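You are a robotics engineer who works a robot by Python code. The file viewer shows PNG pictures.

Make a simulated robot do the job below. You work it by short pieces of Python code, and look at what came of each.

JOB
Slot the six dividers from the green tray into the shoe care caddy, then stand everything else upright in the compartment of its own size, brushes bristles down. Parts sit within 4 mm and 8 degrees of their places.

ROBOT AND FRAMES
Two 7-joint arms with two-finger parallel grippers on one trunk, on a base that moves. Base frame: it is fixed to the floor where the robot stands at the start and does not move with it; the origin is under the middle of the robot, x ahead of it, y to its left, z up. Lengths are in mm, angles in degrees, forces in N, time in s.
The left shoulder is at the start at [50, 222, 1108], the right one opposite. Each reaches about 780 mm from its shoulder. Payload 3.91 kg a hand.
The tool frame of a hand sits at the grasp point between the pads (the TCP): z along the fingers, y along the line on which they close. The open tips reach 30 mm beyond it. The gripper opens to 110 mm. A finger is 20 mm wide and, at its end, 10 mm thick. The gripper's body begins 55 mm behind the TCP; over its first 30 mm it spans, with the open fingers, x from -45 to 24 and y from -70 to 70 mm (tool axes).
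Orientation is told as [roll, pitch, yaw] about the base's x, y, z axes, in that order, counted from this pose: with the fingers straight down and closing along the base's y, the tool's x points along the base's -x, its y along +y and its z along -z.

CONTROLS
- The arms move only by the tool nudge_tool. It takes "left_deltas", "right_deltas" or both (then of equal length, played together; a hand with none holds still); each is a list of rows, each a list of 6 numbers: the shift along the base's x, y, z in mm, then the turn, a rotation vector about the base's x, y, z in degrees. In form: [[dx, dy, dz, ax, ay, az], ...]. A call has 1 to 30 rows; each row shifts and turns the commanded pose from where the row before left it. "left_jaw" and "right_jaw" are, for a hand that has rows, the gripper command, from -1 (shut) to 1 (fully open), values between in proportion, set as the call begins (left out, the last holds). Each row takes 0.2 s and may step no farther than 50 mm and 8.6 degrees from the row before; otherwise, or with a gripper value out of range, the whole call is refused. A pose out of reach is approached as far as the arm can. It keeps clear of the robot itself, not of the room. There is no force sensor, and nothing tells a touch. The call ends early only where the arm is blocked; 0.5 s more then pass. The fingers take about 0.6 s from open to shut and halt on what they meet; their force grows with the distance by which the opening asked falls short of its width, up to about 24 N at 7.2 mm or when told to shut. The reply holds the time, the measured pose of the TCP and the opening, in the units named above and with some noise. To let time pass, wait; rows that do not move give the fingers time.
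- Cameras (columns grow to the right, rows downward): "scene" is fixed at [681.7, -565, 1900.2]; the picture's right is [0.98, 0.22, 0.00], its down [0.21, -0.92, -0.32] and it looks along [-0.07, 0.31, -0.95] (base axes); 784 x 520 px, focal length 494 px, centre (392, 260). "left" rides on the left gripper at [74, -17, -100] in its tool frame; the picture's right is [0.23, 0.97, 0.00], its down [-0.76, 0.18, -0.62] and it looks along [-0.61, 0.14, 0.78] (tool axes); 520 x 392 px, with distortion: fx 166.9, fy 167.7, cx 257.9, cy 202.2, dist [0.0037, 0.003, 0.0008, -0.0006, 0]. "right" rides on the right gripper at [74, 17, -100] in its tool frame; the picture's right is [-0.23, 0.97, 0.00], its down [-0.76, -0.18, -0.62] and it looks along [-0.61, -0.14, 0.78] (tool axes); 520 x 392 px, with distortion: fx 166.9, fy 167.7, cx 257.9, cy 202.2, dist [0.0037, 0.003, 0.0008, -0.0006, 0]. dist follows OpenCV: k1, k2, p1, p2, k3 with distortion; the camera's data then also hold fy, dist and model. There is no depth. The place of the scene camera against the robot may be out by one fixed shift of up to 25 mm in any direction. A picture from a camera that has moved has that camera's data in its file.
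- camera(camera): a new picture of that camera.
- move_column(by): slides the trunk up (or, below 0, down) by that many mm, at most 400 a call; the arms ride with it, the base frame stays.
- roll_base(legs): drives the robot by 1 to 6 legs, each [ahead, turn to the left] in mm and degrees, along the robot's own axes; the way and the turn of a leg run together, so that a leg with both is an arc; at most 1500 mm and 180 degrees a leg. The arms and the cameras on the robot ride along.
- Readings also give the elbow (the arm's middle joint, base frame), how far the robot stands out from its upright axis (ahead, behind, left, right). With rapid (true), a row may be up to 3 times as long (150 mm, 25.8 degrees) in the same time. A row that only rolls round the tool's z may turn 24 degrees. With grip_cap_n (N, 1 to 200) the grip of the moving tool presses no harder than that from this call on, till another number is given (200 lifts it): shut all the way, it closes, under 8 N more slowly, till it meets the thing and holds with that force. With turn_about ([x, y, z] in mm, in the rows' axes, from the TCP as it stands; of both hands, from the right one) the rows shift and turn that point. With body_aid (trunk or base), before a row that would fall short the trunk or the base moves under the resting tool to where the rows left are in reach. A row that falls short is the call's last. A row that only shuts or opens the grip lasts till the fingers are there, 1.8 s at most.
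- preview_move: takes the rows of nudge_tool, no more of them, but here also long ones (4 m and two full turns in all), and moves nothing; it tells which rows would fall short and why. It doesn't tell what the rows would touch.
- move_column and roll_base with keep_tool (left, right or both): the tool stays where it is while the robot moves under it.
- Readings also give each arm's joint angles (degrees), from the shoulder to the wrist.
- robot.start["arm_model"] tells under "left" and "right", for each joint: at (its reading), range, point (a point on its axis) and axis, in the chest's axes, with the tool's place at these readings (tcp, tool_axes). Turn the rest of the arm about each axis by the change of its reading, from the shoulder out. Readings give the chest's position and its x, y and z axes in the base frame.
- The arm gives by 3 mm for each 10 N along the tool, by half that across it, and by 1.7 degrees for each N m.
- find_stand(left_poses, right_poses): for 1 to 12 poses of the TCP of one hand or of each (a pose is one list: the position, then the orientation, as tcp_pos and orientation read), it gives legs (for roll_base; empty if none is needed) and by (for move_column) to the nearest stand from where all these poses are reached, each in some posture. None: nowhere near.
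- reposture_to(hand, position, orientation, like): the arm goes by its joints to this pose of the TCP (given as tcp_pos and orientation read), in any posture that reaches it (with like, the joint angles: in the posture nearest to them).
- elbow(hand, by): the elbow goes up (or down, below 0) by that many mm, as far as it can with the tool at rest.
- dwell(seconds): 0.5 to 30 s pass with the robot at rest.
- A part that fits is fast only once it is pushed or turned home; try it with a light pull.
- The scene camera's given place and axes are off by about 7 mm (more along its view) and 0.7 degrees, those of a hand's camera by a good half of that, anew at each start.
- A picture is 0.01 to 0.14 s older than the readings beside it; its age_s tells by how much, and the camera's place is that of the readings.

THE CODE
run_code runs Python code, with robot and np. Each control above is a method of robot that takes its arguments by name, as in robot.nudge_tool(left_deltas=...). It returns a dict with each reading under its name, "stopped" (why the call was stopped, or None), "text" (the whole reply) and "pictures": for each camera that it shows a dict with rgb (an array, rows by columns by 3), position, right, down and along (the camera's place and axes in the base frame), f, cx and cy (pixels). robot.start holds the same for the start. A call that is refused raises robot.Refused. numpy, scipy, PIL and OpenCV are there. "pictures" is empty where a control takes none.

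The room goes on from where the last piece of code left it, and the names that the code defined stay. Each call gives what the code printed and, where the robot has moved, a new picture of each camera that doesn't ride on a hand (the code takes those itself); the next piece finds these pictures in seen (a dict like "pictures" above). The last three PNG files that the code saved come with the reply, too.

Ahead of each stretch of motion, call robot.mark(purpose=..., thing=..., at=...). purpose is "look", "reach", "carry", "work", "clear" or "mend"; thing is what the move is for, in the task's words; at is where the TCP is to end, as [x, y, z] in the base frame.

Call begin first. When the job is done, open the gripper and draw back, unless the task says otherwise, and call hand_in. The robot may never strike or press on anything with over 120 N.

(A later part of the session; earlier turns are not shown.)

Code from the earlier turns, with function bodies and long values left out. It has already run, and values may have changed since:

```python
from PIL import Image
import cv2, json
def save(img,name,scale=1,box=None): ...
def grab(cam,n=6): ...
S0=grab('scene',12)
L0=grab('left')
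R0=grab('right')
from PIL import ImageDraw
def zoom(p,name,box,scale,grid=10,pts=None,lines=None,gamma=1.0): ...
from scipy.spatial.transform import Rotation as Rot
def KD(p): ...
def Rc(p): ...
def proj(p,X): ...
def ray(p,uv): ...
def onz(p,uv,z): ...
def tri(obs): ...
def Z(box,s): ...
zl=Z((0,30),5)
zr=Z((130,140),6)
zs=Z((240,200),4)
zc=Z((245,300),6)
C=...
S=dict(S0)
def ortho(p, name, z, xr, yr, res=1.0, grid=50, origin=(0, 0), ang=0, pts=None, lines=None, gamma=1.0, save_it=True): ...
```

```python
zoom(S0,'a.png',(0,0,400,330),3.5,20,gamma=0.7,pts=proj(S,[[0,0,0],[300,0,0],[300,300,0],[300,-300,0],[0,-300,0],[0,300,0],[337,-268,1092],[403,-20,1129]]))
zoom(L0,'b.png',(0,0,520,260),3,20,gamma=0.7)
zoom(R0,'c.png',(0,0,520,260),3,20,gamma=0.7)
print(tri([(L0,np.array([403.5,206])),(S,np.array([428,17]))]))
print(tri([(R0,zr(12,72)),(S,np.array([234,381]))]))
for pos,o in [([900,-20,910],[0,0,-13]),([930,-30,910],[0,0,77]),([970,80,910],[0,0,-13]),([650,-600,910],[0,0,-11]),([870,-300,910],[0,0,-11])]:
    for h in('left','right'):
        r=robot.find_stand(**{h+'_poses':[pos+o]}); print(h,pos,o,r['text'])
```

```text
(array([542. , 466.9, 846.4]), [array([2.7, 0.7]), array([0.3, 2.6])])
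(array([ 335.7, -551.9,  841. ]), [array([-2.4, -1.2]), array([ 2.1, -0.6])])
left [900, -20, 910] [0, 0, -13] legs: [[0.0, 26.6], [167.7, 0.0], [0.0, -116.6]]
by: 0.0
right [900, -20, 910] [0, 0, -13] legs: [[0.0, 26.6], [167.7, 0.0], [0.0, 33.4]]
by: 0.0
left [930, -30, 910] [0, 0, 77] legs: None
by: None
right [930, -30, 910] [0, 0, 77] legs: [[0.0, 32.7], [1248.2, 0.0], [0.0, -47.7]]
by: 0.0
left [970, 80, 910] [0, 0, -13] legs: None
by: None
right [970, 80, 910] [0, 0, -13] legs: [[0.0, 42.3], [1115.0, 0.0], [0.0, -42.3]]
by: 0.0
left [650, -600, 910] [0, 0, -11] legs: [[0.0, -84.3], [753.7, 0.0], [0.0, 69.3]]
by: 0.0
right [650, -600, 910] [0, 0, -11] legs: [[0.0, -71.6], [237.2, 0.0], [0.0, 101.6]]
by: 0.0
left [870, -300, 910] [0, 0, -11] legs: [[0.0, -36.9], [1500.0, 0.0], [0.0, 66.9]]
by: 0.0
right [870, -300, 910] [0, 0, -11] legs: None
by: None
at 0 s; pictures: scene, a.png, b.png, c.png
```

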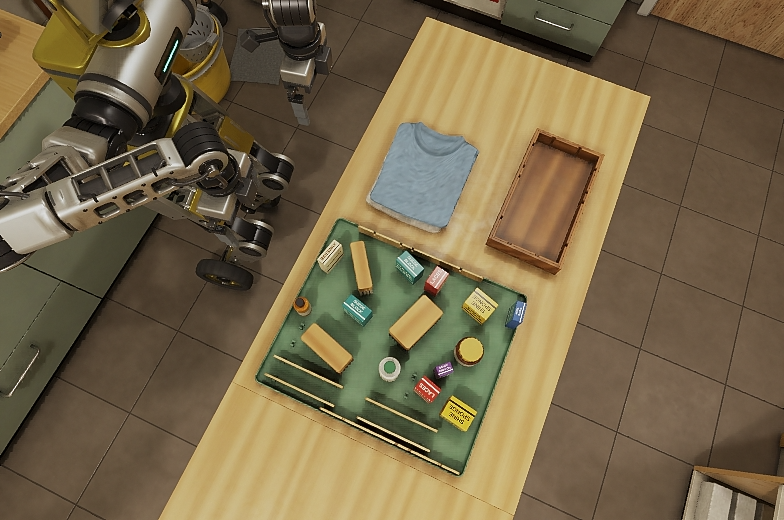

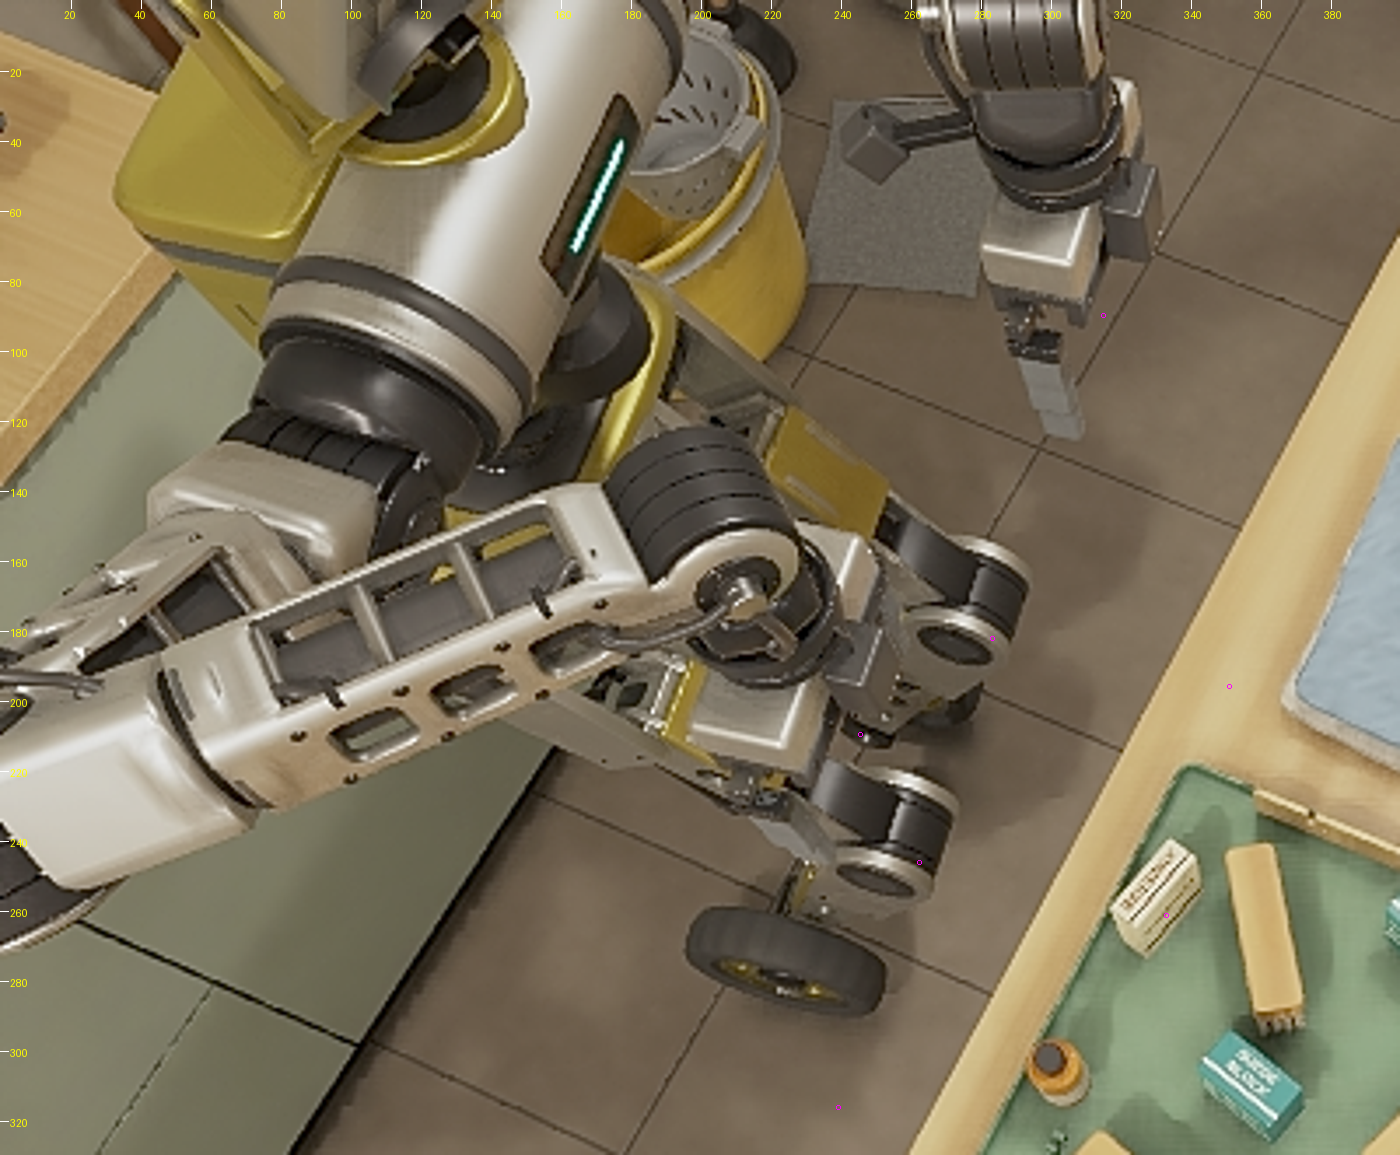

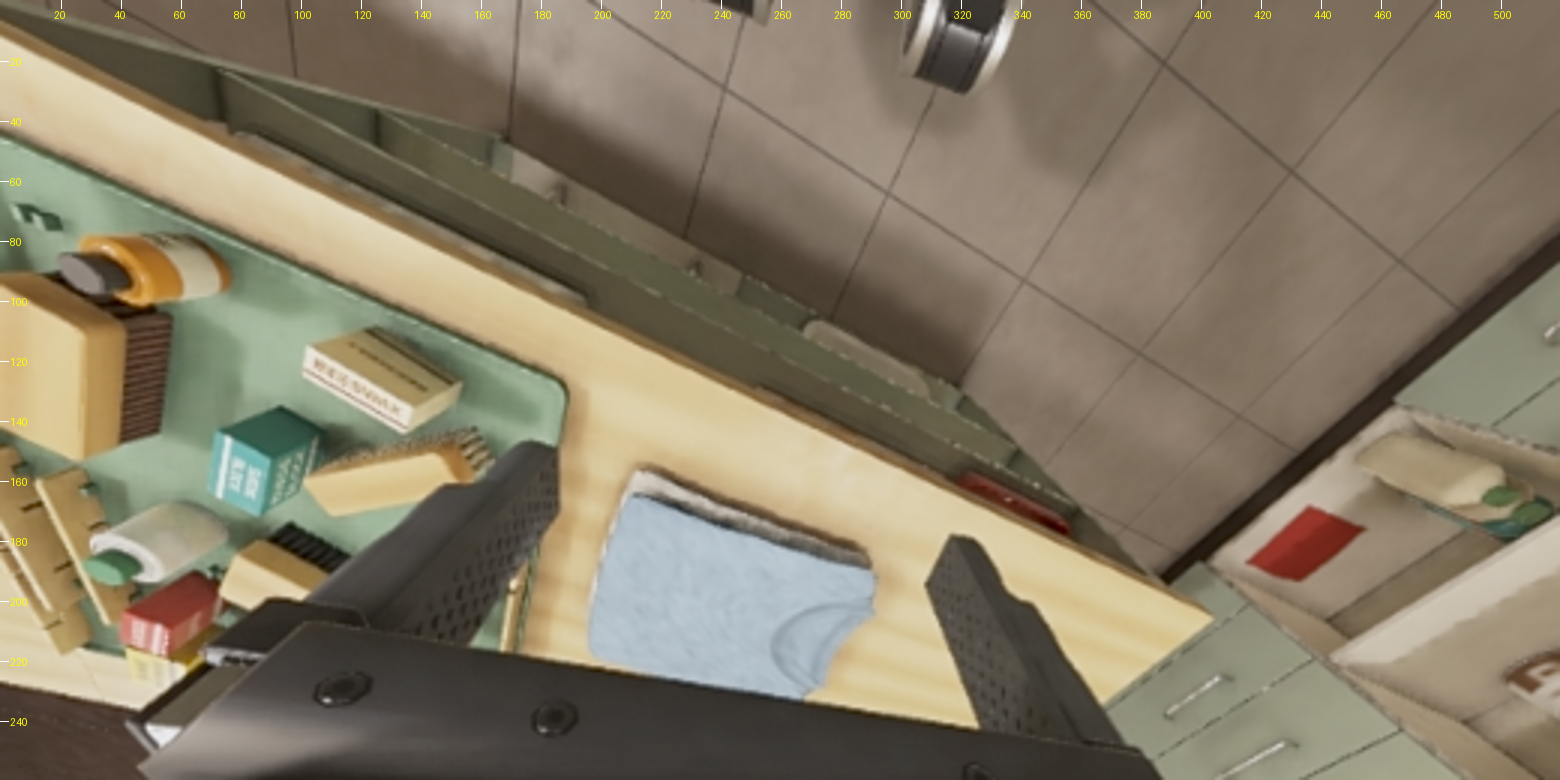

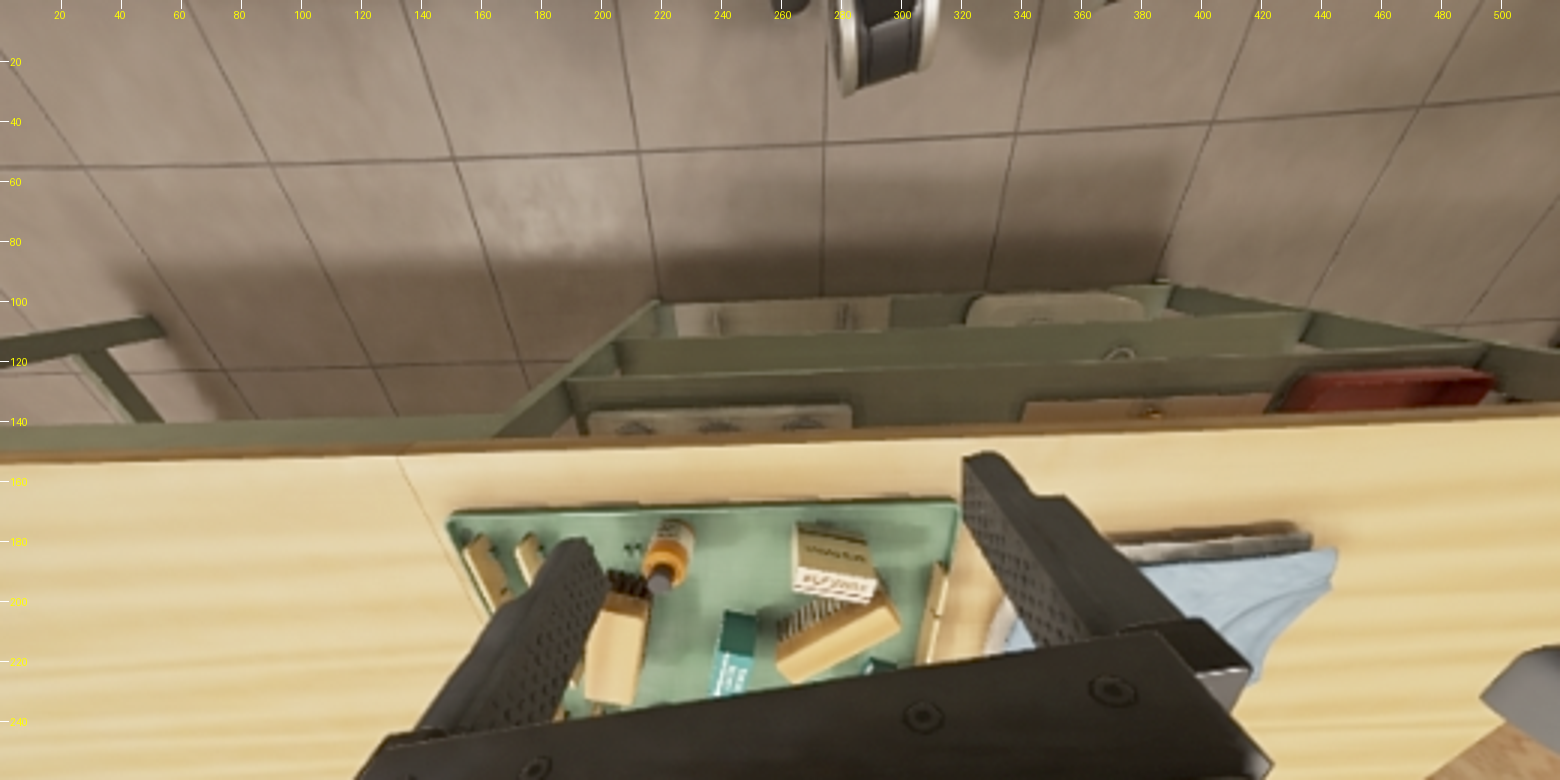

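```python
TA=-11.4
ortho(S,'a.png',0,(-900,2200),(-1200,1800),2.5,200,ang=TA,gamma=0.7)
ortho(S,'b.png',846,(350,1100),(-600,650),1.0,50,ang=TA)
i1=ortho(L0,None,0,(-300,1500),(-1400,1800),3,200,ang=TA,gamma=0.7);i2=ortho(R0,None,0,(-300,1500),(-1400,1800),3,200,ang=TA,gamma=0.7)
Image.fromarray(np.hstack([np.array(i1),np.array(i2)])).save('c.png')
print(tri([(L0,np.array([318,30])),(S,np.array([293,168]))]))
print(tri([(R0,np.array([296,27])),(S,np.array([273,237]))]))
```

```text
(array([202.8, 115. , 522.2]), [array([-0. , -0.6]), array([ 0.4, -0.1])])
(array([ 203.4, -121.2,  510.3]), [array([0.9, 0.4]), array([-0.6,  0.6])])
at 0 s; pictures: a.png, b.png, c.png
```

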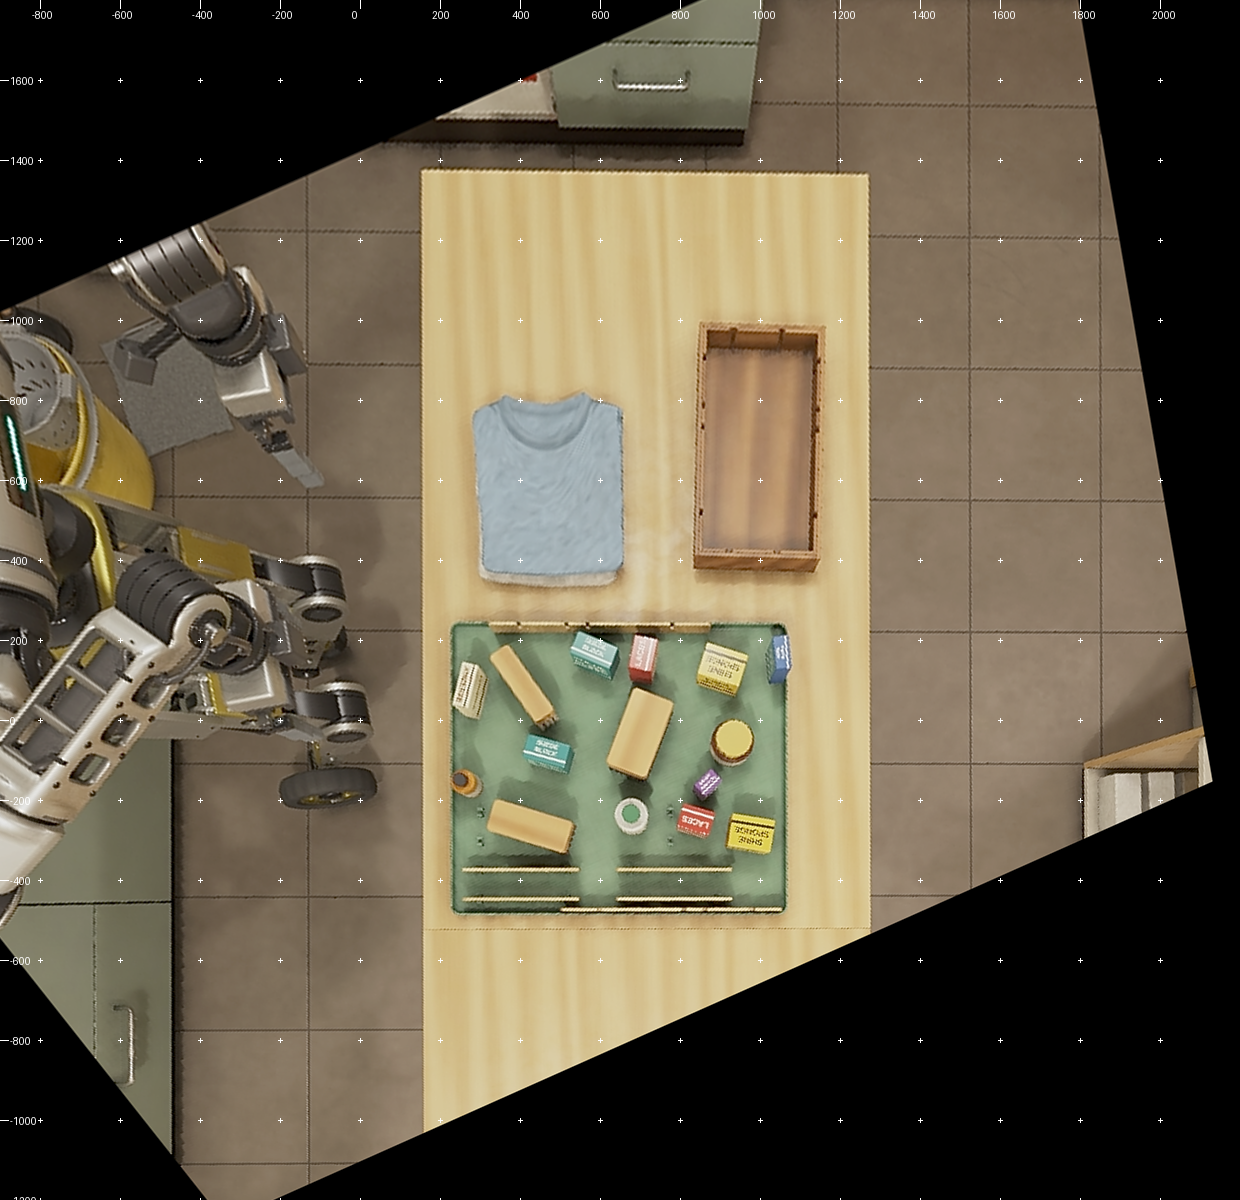

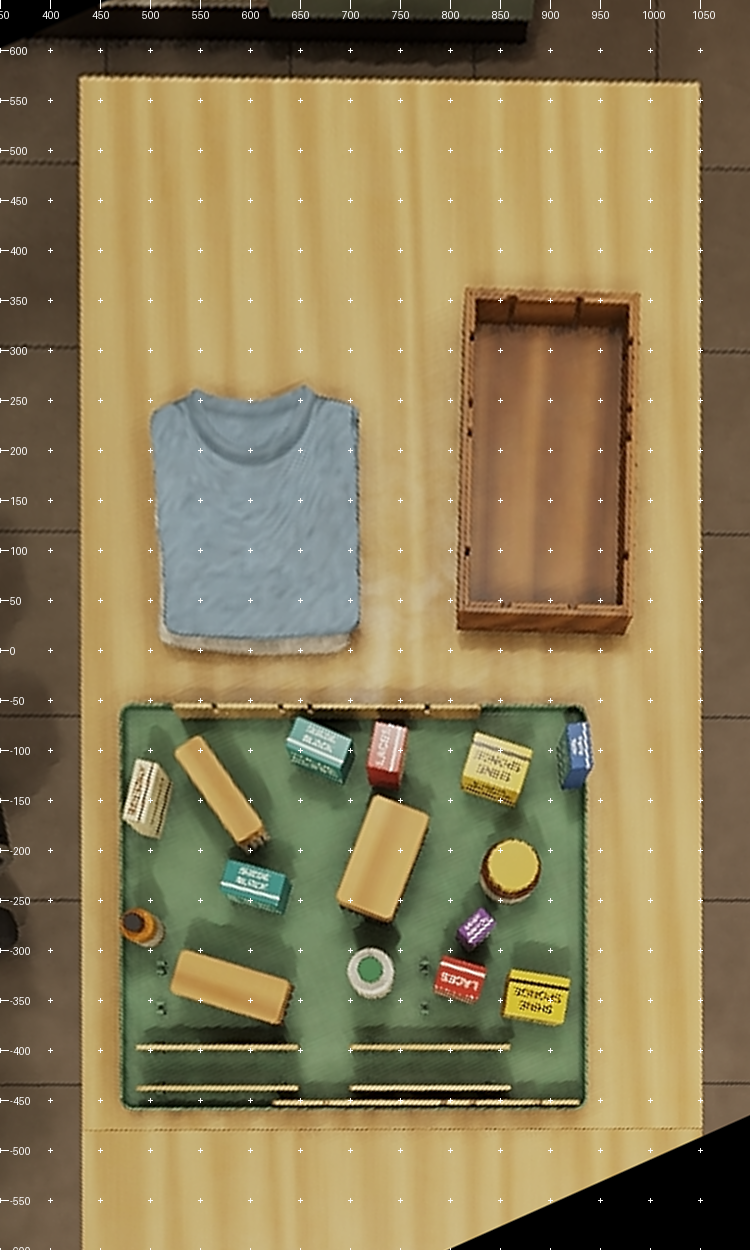

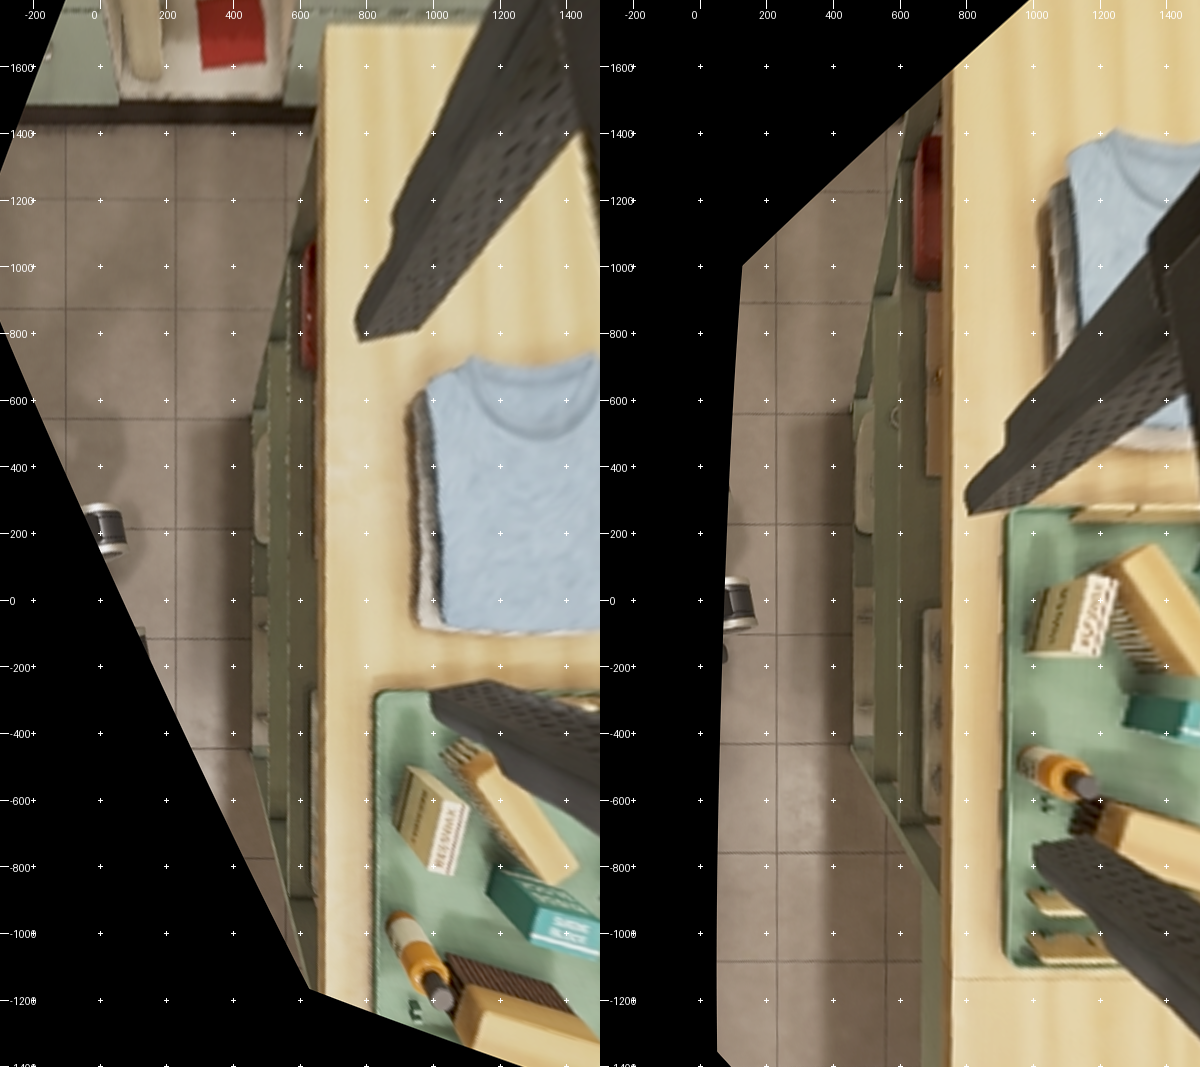

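```python
AM=robot.start['arm_model']
R0T=np.diag([-1.,1,-1])
def o2R(o): return Rot.from_euler('xyz',o,degrees=True).as_matrix()@R0T
def R2o(Rm): return Rot.from_matrix(Rm@R0T).as_euler('xyz',degrees=True)
def fk(h,q,jac=False):
    m=AM[h];Rr=np.eye(3);t=np.zeros(3);ax=[];pt=[]
    for i in range(7):
        a=np.array(m['axis'][i]);a=a/np.linalg.norm(a);p=np.array(m['point'][i])
        ax.append(Rr@a);pt.append(Rr@p+t)
        Ri=cv2.Rodrigues(a*np.radians(q[i]-m['at'][i]))[0]
        t=t+Rr@(p-Ri@p);Rr=Rr@Ri
    P=Rr@np.array(m['tcp'])+t;Rt=Rr@np.array(m['tool_axes']).T
    if jac: return P,Rt,np.array(ax),np.array(pt)
    return P,Rt
for h in('left','right'):
    P,Rt,ax,pt=fk(h,np.zeros(7),True);print(h,P,'\n',Rt,'\n',pt,'\n',ax)
    P,Rt,ax,pt=fk(h,[90,0,0,2,0,0,0],True);print(P)
print(AM['left']['range'])
rs=[robot.camera(camera='left') for i in range(2)]
print(rs[0].keys())
```

```text
left [  50.   222.2 -775.5] 
 [[-1. -0. -0.]
 [-0.  1. -0.]
 [ 0. -0. -1.]] 
 [[  50.   157.8    0. ]
 [  50.   222.2    0. ]
 [  50.   222.3  -89.3]
 [  70.   222.3 -297.6]
 [  49.9  222.2 -389.7]
 [  49.9  222.3 -585.5]
 [  49.9  222.3 -640.5]] 
 [[ 0. -1.  0.]
 [ 1.  0. -0.]
 [ 0.  0.  1.]
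 [ 0. -1.  0.]
 [ 0.  0.  1.]
 [ 0. -1.  0.]
 [ 0.  0.  1.]]
[825.9 222.2  16.7]
right [  50.1 -222.2 -775.6] 
 [[-1.  0.  0.]
 [ 0.  1.  0.]
 [-0.  0. -1.]] 
 [[  50.  -157.8    0. ]
 [  50.  -222.2    0. ]
 [  50.  -222.1  -89.3]
 [  70.1 -222.2 -297.6]
 [  50.1 -222.2 -389.7]
 [  50.1 -222.2 -585.6]
 [  50.1 -222.2 -640.6]] 
 [[ 0. -1.  0.]
 [-1.  0. -0.]
 [ 0. -0. -1.]
 [-0. -1.  0.]
 [ 0. -0. -1.]
 [-0. -1.  0.]
 [ 0.  0. -1.]]
[ 826.  -222.2   16.8]
[[-66.0, 170.0], [-23.0, 147.0], [-147.0, 147.0], [2.0, 144.0], [-164.0, 164.0], [-115.0, 115.0], [-172.0, 172.0]]
dict_keys(['stopped', 'text', 'taken', 'pictures'])
at 0 s; pictures: none, as the robot has not moved
```

```python
ca,sa=np.cos(np.radians(TA)),np.sin(np.radians(TA))
RT=np.array([[ca,-sa,0],[sa,ca,0],[0,0,1]])
def W(u,v=None,z=None):
    p=np.array([u,v,z],float) if v is not None else np.array(u,float)
    return p@RT.T
def T(p): return np.array(p,float)@RT
def Rz(a): return Rot.from_euler('z',a,degrees=True).as_matrix()
RNG=np.array(AM['right']['range'])
def ik(P,Rt,q0,h='right',it=60,qpref=None):
    q=np.array(q0,float)
    for k in range(it):
        p,r,ax,pt=fk(h,q,True)
        e=np.r_[P-p,200*Rot.from_matrix(Rt@r.T).as_rotvec()]
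        J=np.vstack([np.cross(ax,p-pt).T,200*ax.T])
        Ji=J.T@np.linalg.inv(J@J.T+100*np.eye(6))
        mid=RNG.mean(1);half=(RNG[:,1]-RNG[:,0])/2
        g=-((q-mid)/half)**5*0.15
        dq=Ji@e+(np.eye(7)-Ji@J)@g
        dq=np.degrees(dq);m=np.abs(dq).max()
        if m>10:dq*=10/m
        q=np.clip(q+dq,RNG[:,0]+1,RNG[:,1]-1)
    return q,np.linalg.norm(e)
def chk(uc,vc,seq,zc=1108):
    q=np.array(AM['right']['at']);Rb=Rz(90)
    p0,r0=fk('right',q);y0=90
    for name,u,v,z,yaw in seq:
        P=Rb.T@(np.array([u-uc,v-vc,z-zc]))
        for s in np.linspace(0,1,9)[1:]:
            q,e=ik(p0+(P-p0)*s,Rb.T@Rz(y0+(yaw-y0)*s)@R0T,q,it=12)
        q,e=ik(P,Rb.T@Rz(yaw)@R0T,q,it=30)
        print('%-8s'%name,q.round(0),'err %.1f'%e);p0=P;y0=yaw
seq=[('look',830,180,990,0),('A',680,-60,905,0),('Aput',920,183,905,-90),('B',770,-445,905,0),('Bput',858,183,905,90),('s1',560,-392,905,0),('sput',895,290,905,0),('sput180',895,290,905,170),('far',950,310,930,0),('shine',880,-340,920,0),('bees',495,-150,920,-90),('bott',495,-280,920,0)]
for vc in(100,-50,-200):
    print('vc',vc);chk(195,vc,seq)
```

```text
vc 100
look     [ 67. 136. -75.  96. 106. -86.  52.] err 0.0
A        [  31.  146. -132.  119.  156.  -29.  -19.] err 90.8
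Aput     [ 60. 120. -89.  69. 114. -72. 126.] err 0.0
B        [  90.  146. -101.   13.  103.  -80.  -53.] err 141.3
Bput     [ 64. 130. -89.  90. 108. -70. -42.] err 0.0
s1       [  57.  146. -146.   85.  162.  -48.  -70.] err 358.5
sput     [ 49. 111. -73.  72. 111. -74.  50.] err 0.0
sput180  [  61.  110.  -79.   72.  104.  -78. -118.] err 0.0
far      [ 47.  97. -56.  45.  99. -87.  39.] err 0.0
shine    [ 90. 138. -94.   4.  94. -82. -45.] err 68.5
bees     [ -65.  -22. -146.    3.   63.  -73. -171.] err 578.9
bott     [ 169.  -10.    6.    3.  163. -114. -171.] err 869.0
vc -50
look     [ 42. 117. -54.  86. 110. -84.  65.] err 0.0
A        [  31.  146. -104.  135.  124.  -31.   37.] err 88.2
Aput     [ 37. 100. -56.  56. 108. -79. 137.] err 0.0
B        [  76.  146. -125.   46.  128.  -73.  -34.] err 132.5
Bput     [ 50. 108. -69.  79. 105. -75. -29.] err 0.0
s1       [  43.  146. -146.  111.  163.  -32.  -64.] err 247.1
sput     [ 56.  77. -42.  43.  74. -95.  52.] err 0.0
sput180  [  71.   79.  -66.   43.   84.  -91. -117.] err 0.0
far      [ 85.  65. -48.  13.  52. -93.  35.] err 24.5
shine    [ 89. 142. -91.  32.  92. -90. -20.] err 0.1
bees     [  19.  146. -146.  143.  151.   -8.   57.] err 110.4
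bott     [  31.  146. -146.  136.  163.  -23.  -73.] err 233.5
vc -200
look     [-32. 111.  16.  57. 115. -86.  65.] err 0.1
A        [ 59. 136. -82. 131.  98. -65.  85.] err 0.1
Aput     [ 86.  57. -46.   3.  48. -89. 124.] err 13.7
B        [169.  34.  51.  94. 163. -47. -28.] err 273.7
Bput     [130.  51. 146.  50. 163. -66. -48.] err 121.6
s1       [169.   8.  35. 138. 162. -20. -38.] err 193.4
sput     [ 99.  45. 146.   5. 163. -85.  42.] err 210.7
sput180  [  99.   45.  146.    5.  163.  -85. -128.] err 210.6
far      [102.  47. 146.   5. 163. -83.  35.] err 218.0
shine    [169.  48.  64.  72. 163. -60. -16.] err 229.6
bees     [169.  -7. 122. 143. 163. -16. 133.] err 254.3
bott     [169. -14.  36. 143. 157. -27. -34.] err 221.1
at 0 s; pictures: none, as the robot has not moved
```

```python
def chkL(uc,vc,seq,zc=1108):
    q=np.array(AM['left']['at']);Rb=Rz(-90)
    p0,r0=fk('left',q);y0=-90
    for name,u,v,z,yaw in seq:
        P=Rb.T@(np.array([u-uc,v-vc,z-zc]))
        for s in np.linspace(0,1,17)[1:]:
            q,e=ik(p0+(P-p0)*s,Rb.T@Rz(y0+(yaw-y0)*s)@R0T,q,'left',it=6)
        q,e=ik(P,Rb.T@Rz(yaw)@R0T,q,'left',it=20)
        print('%-8s'%name,q.round(0),'err %.1f'%e,'elbow',Rb@fk('left',q,True)[3][3]+[uc,vc,zc]);p0=P;y0=yaw
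seq=[('B',770,-445,905,0),('Bput',858,183,905,90),('A',680,-60,905,180),('Aput',920,183,905,90),('s1',560,-392,905,180),('sput',895,290,905,180),('far',950,310,930,180),('shine',880,-340,920,90),('bees',495,-150,920,90),('bott',495,-280,920,90)]
for vc in(-160,20,160):
    print('vc',vc);chkL(195,vc,seq)
print(T(onz(S,[[50,80],[0,137]],900)),T(onz(S,[[158,214],[83,330]],0)))
```

```text
vc -160
B        [ 71. 103. -78.  95. -86.  83. -98.] err 0.0 elbow [ 711.2 -164.4 1128.5]
Bput     [  90.  135. -106.    7.  -75.   87. -128.] err 3.0 elbow [ 640.6  -12.5 1101.1]
A        [ 167.   94. -146.    3.  -70.  114.  -39.] err 406.0 elbow [ 714.9 -224.2 1095.5]
Aput     [  87.  133. -110.   13.  -68.   83. -123.] err 45.0 elbow [ 647.3  -20.2 1109.7]
s1       [-16. 146. -34. 142. -19.  16.  71.] err 81.5 elbow [ 592.8 -291.8 1334.8]
sput     [  88.  137. -137.    4.  -39.   79.  -43.] err 84.9 elbow [ 628.5    0.3 1099.9]
far      [  85.  136. -130.    4.  -43.   76.  -41.] err 125.0 elbow [ 634.4   -5.6 1111.7]
shine    [-18. -22. -96.   3.  24. 114. -24.] err 1029.1 elbow [ 287.3 -125.2  853.3]
bees     [169. -22. -16.   3. 101.  85. 171.] err 980.0 elbow [ 300.6 -243.4 1380.5]
bott     [169. -22.   6.   3. 116.  95. 171.] err 956.4 elbow [ 308.8 -243.3 1383.8]
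vc 20
B        [  90.   66.  -93.   51.  -88.   88. -104.] err 0.0 elbow [ 680.1 -170.9 1106.6]
Bput     [  55.  144. -117.   75.  -42.   58.  -91.] err 0.1 elbow [ 605.7  163.8 1233.9]
A        [-10. 146. -82. 135.  20.  19. -12.] err 53.0 elbow [ 600.   -72.9 1339.7]
Aput     [  58.  131. -122.   51.  -33.   67.  -99.] err 0.0 elbow [ 654.3  129.2 1194.1]
s1       [-38. 129.  14. 105. -63.  56. 114.] err 0.0 elbow [ 644.6 -162.6 1248.3]
sput     [  81.  137. -114.   31.  -60.   81.  -20.] err 0.0 elbow [ 633.   174.5 1131.3]
far      [ 86. 129. -97.  14. -80.  86. -26.] err 35.2 elbow [ 660.   143.  1117.4]
shine    [  70.   77.  -59.   45. -102.   95.  -34.] err 0.0 elbow [ 703.1 -112.9 1089. ]
bees     [ 48. 123. -55. 143. -84.  69.  44.] err 127.1 elbow [ 675.8   72.5 1215.7]
bott     [ 53.  81. -50. 135. -92.  96.  52.] err 0.1 elbow [ 708.4  -88.  1080.3]
vc 160
B        [  89.   39.  -97.   14.  -82.   81. -116.] err 55.8 elbow [ 590.1 -133.  1102.1]
Bput     [ 57. 140. -99.  89. -61.  62. -61.] err 0.0 elbow [ 623.4  292.7 1222.3]
A        [ 24. 128. -57. 123. -70.  52.  90.] err 0.0 elbow [ 661.6  170.1 1268.1]
Aput     [  57.  129. -100.   68.  -55.   67.  -71.] err 0.0 elbow [ 660.7  257.  1197.8]
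s1       [-65. 145.  32.  62. -49.  66.  97.] err 0.1 elbow [ 580.  -123.1 1198.2]
sput     [  56.  137. -113.   67.  -44.   62.    2.] err 0.0 elbow [ 632.7  286.1 1215.3]
far      [  72.  127. -106.   36.  -59.   82.   -5.] err 0.0 elbow [ 666.3  267.9 1152.2]
shine    [  90.   47.  -57.    3. -126.   87.  -45.] err 47.6 elbow [ 623.6 -105.  1119.6]
bees     [ 169.  -22.   -7.    3.  -62.  114. -171.] err 844.4 elbow [ 303.6   77.  1381.8]
bott     [ 169.  -22.  -21.    3.  -76.  114. -171.] err 877.7 elbow [ 299.1   76.2 1379.8]
[[-315.3  -33.4  900. ]
 [-324.1 -213.   900. ]] [[-468.   -52.6    0. ]
 [-466.  -588.6    0. ]]
at 0 s; pictures: none, as the robot has not moved
```

```python
def endpose(legs,x=0,y=0,h=0):
    for a,t in legs:
        t=np.radians(t)
        if abs(t)<1e-6: x+=a*np.cos(h);y+=a*np.sin(h)
        else: x+=a/t*(np.sin(h+t)-np.sin(h));y-=a/t*(np.cos(h+t)-np.cos(h))
        h+=t
    return x,y,np.degrees(h)
import time
t0=time.time()
for u in(840,870,900,930):
  for v in(-200,0,180):
    r=robot.find_stand(left_poses=[list(W(u,v,910))+[0,0,80]])
    if r['legs'] is None: print(u,v,None);continue
    x,y,hh=endpose(r['legs']);print(u,v,'base',round(x),round(y),round(hh),'table',T([x,y,0])[:2],round(hh-TA),r['by'])
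print(time.time()-t0)
```

```text
840 -200 base 75 -300 -90 table [ 132.6 -279.3] -79 0.0
840 0 base 150 75 -90 table [132.1 103.2] -79 0.0
840 180 base 150 75 -90 table [132.1 103.2] -79 0.0
870 -200 base 75 -300 -90 table [ 132.6 -279.3] -79 0.0
870 0 base 150 75 -90 table [132.1 103.2] -79 0.0
870 180 base 150 75 -90 table [132.1 103.2] -79 0.0
900 -200 base 1125 -975 15 table [1295.7 -733.1] 26 0.0
900 0 base 150 75 -90 table [132.1 103.2] -79 0.0
900 180 base 150 75 -90 table [132.1 103.2] -79 0.0
930 -200 base 1125 -975 15 table [1295.7 -733.1] 26 0.0
930 0 base 1200 -901 30 table [1353.9 -645.8] 41 0.0
930 180 None
7.954225540161133
at 0 s; pictures: scene
```

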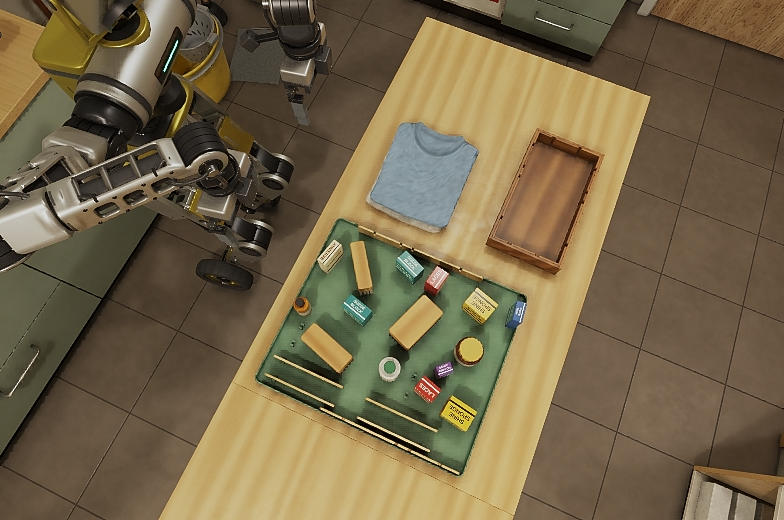

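```python
print(onz(S,[[224,280]],105))
robot.mark(purpose='reach',thing='long divider',at=[float(x) for x in W(770,-445,910)])
Rarc=162
r=robot.roll_base(legs=[[Rarc*np.radians(62),-62]])
print(r['text'])
S1=grab('scene',4); zoom(S1,'a.png',(0,0,480,520),2.4,20,gamma=0.7)
```

```text
[[ -62.1 -195.1  105. ]]
time: 7.5
left_tcp_pos: [315.4, -453.0, 1129.0]
left_orientation: [0.1, 0.1, -61.9]
left_gripper_width: 110.1
left_joint angles: [117.0, 7.9, -84.7, 78.8, -64.9, 103.2, -104.8]
left_elbow: [507.4, -247.6, 1244.3]
right_tcp_pos: [64.9, -510.6, 1092.3]
right_orientation: [0.0, -0.1, -62.1]
right_gripper_width: 110.3
right_joint angles: [-15.3, 126.8, 36.1, 117.2, 128.7, -87.1, 42.9]
right_elbow: [-199.9, -402.4, 1282.9]
trunk travel left (down, up): [-350.0, 132.0]
robot x, y, heading: [142.7, -86.2, -61.7]
stands out: [448.0, 293.0, 303.0, 528.0]
chest position: [144.1, -85.1, 1108.9]
chest axes: [[0.4692, -0.8831, 0.0003], [0.8831, 0.4692, 0.0001], [-0.0002, 0.0002, 1.0]]
at 7 s; pictures: scene, a.png
```

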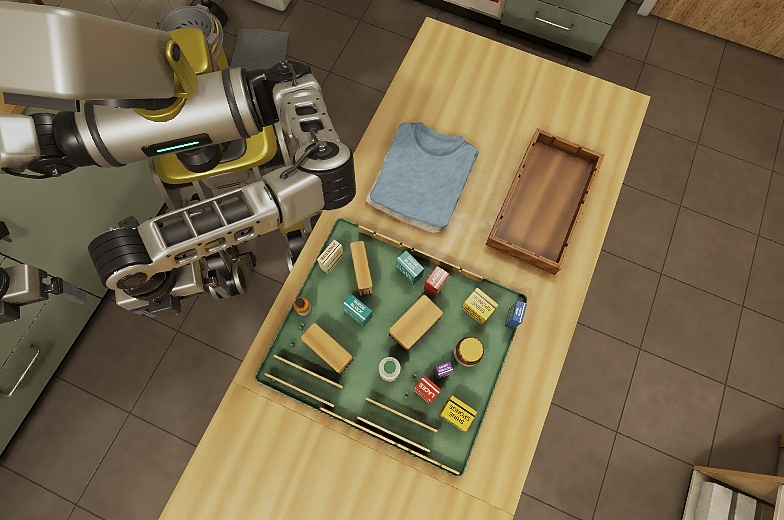

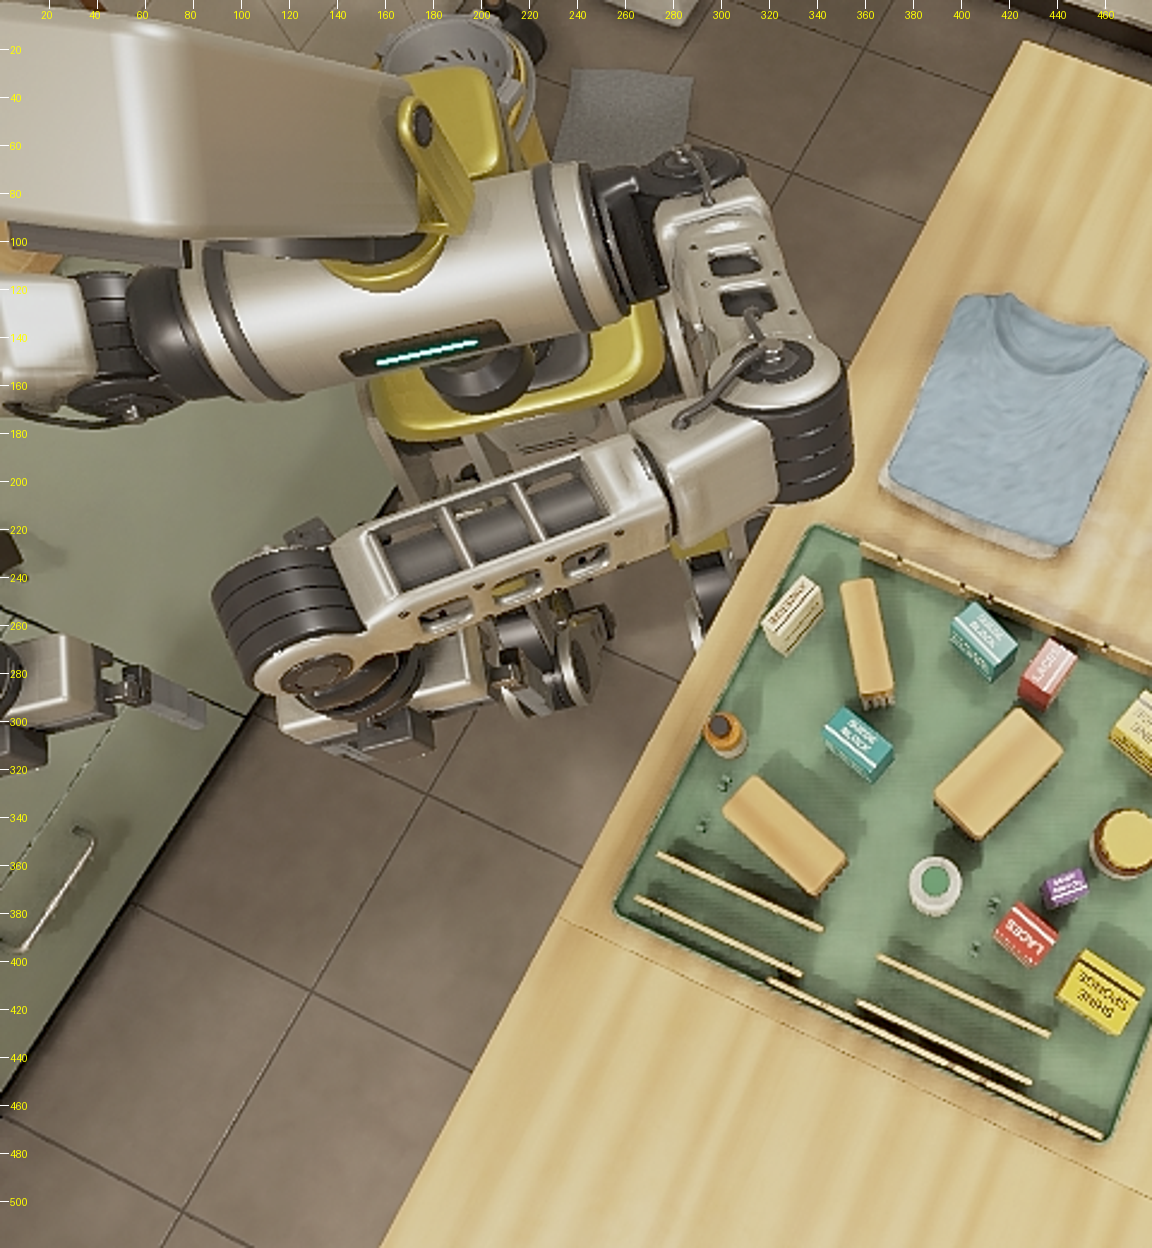

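```python
PICS={'L0':L0,'R0':R0}
PICS['L1']=grab('left',4);PICS['R1']=grab('right',2)
r=robot.roll_base(legs=[[128,-39.5]])
print(r['text']);print(T(r['chest position']))
PICS['L2']=grab('left',4)
save(np.hstack([PICS['L1']['rgb'],PICS['L2']['rgb']]),'a.png',1.8)
```

```text
time: 9.9
left_tcp_pos: [316.0, -449.3, 1129.2]
left_orientation: [0.0, -0.1, -61.5]
left_gripper_width: 110.1
left_joint angles: [117.0, 7.9, -84.7, 78.8, -64.9, 103.2, -104.8]
left_elbow: [509.2, -246.0, 1245.1]
right_tcp_pos: [67.0, -508.1, 1092.7]
right_orientation: [-0.1, 0.0, -61.7]
right_gripper_width: 110.3
right_joint angles: [-15.3, 126.8, 36.0, 117.2, 128.7, -87.1, 42.9]
right_elbow: [-204.5, -402.8, 1284.1]
trunk travel left (down, up): [-350.0, 132.0]
robot x, y, heading: [145.2, -82.6, -61.6]
stands out: [448.0, 293.0, 303.0, 528.0]
chest position: [142.7, -85.0, 1108.5]
chest axes: [[0.4755, -0.8797, 0.0], [0.8797, 0.4755, 0.0001], [0.0, 0.0, 1.0]]
stopped in leg 1: the robot was blocked; the commanded pose is now the measured one
[ 156.7  -55.1 1108.5]
at 10 s; pictures: scene, a.png
```

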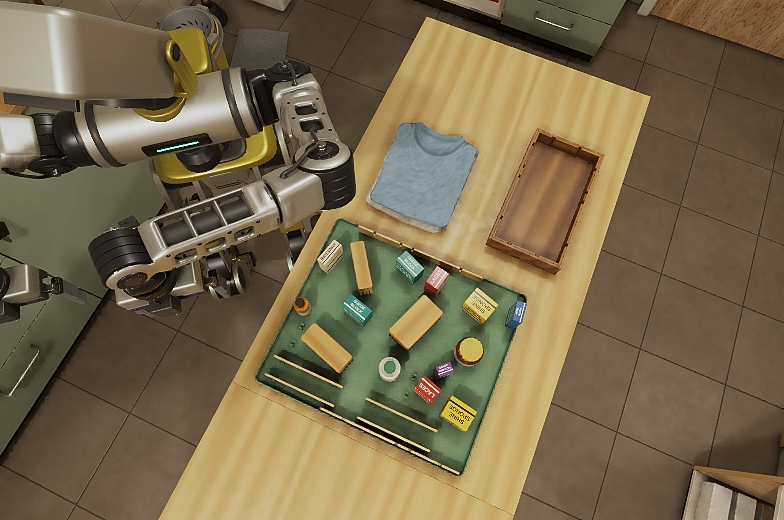

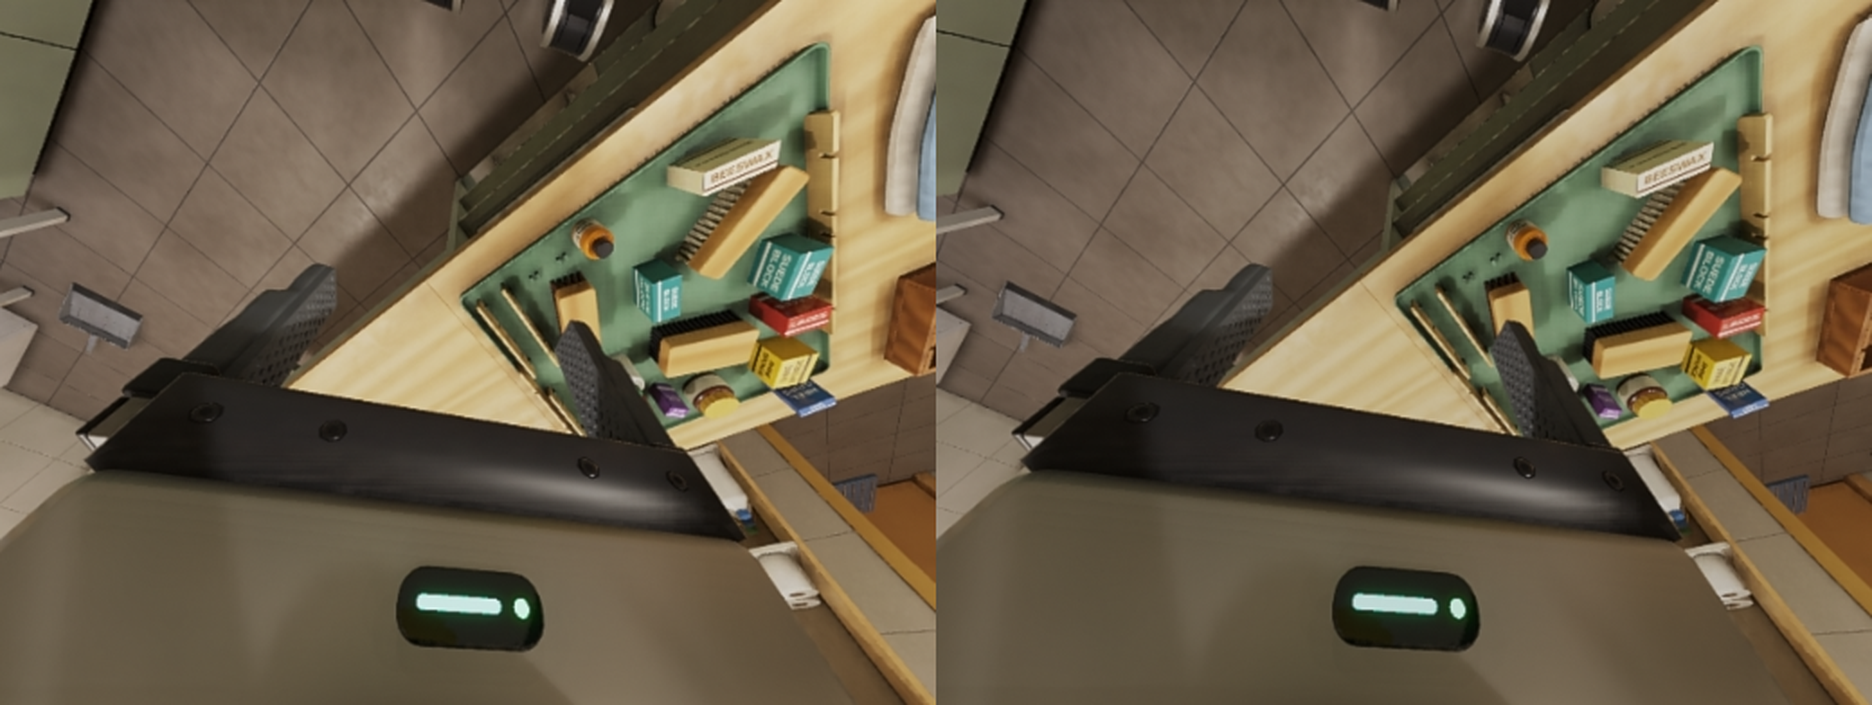

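```python
res=[]
rng=np.random.default_rng(0)
for k in range(40):
    u=rng.uniform(780,960);v=rng.uniform(-350,400);h='left' if k%4 else 'right'
    kw={h+'_poses':[list(W(u,v,910))+[0,0,80]]}
    if k%3==0: kw={'left_poses':[list(W(u-110,v+rng.uniform(50,300),910))+[0,0,80]],'right_poses':[list(W(u-rng.uniform(100,400),v-rng.uniform(50,300),910))+[0,0,0]]}
    r=robot.find_stand(**kw)
    if not r['legs']: continue
    x,y,hh=endpose(r['legs'],143,-85,np.radians(-61.6));p=T([x,y,0]);res.append((round(hh-TA),round(p[0]),round(p[1]),r['by'],round(u),round(v),list(kw)))
for q in sorted(res): print(q)
zoom(PICS['L1'],'a.png',(200,0,440,160),5,20,gamma=0.6)
```

```text
(-110, 618, 915, 0.0, 959, 362, ['left_poses'])
(-65, 138, -266, 0.0, 846, -271, ['left_poses'])
(-65, 138, 319, 0.0, 860, 348, ['left_poses'])
(-65, 138, 319, 0.0, 872, 347, ['left_poses'])
(-65, 138, 319, 0.0, 893, 345, ['left_poses'])
(-50, 723, 906, 0.0, 849, 398, ['right_poses'])
(-50, 830, 895, 0.0, 908, 349, ['right_poses'])
(-50, 935, 886, 0.0, 955, 317, ['right_poses'])
(-50, 1367, -219, 0.0, 816, -282, ['right_poses'])
(-50, 1367, -219, 0.0, 922, -170, ['right_poses'])
(-50, 1377, -113, 0.0, 911, -218, ['right_poses'])
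(-35, 138, -266, 0.0, 841, -237, ['left_poses', 'right_poses'])
(-35, 138, 319, 0.0, 947, 376, ['left_poses', 'right_poses'])
(-20, 138, 319, 0.0, 792, 281, ['left_poses', 'right_poses'])
(-20, 138, 319, 0.0, 859, 366, ['left_poses', 'right_poses'])
(-20, 138, 319, 0.0, 867, 317, ['left_poses', 'right_poses'])
(10, 128, 214, 0.0, 787, 199, ['left_poses', 'right_poses'])
(10, 1271, -688, 0.0, 938, -306, ['left_poses'])
(10, 1271, -688, 0.0, 952, -238, ['left_poses'])
(10, 1367, -219, 0.0, 935, 56, ['left_poses'])
(10, 1367, -219, 0.0, 944, 105, ['left_poses'])
at 10 s; pictures: scene, a.png
```

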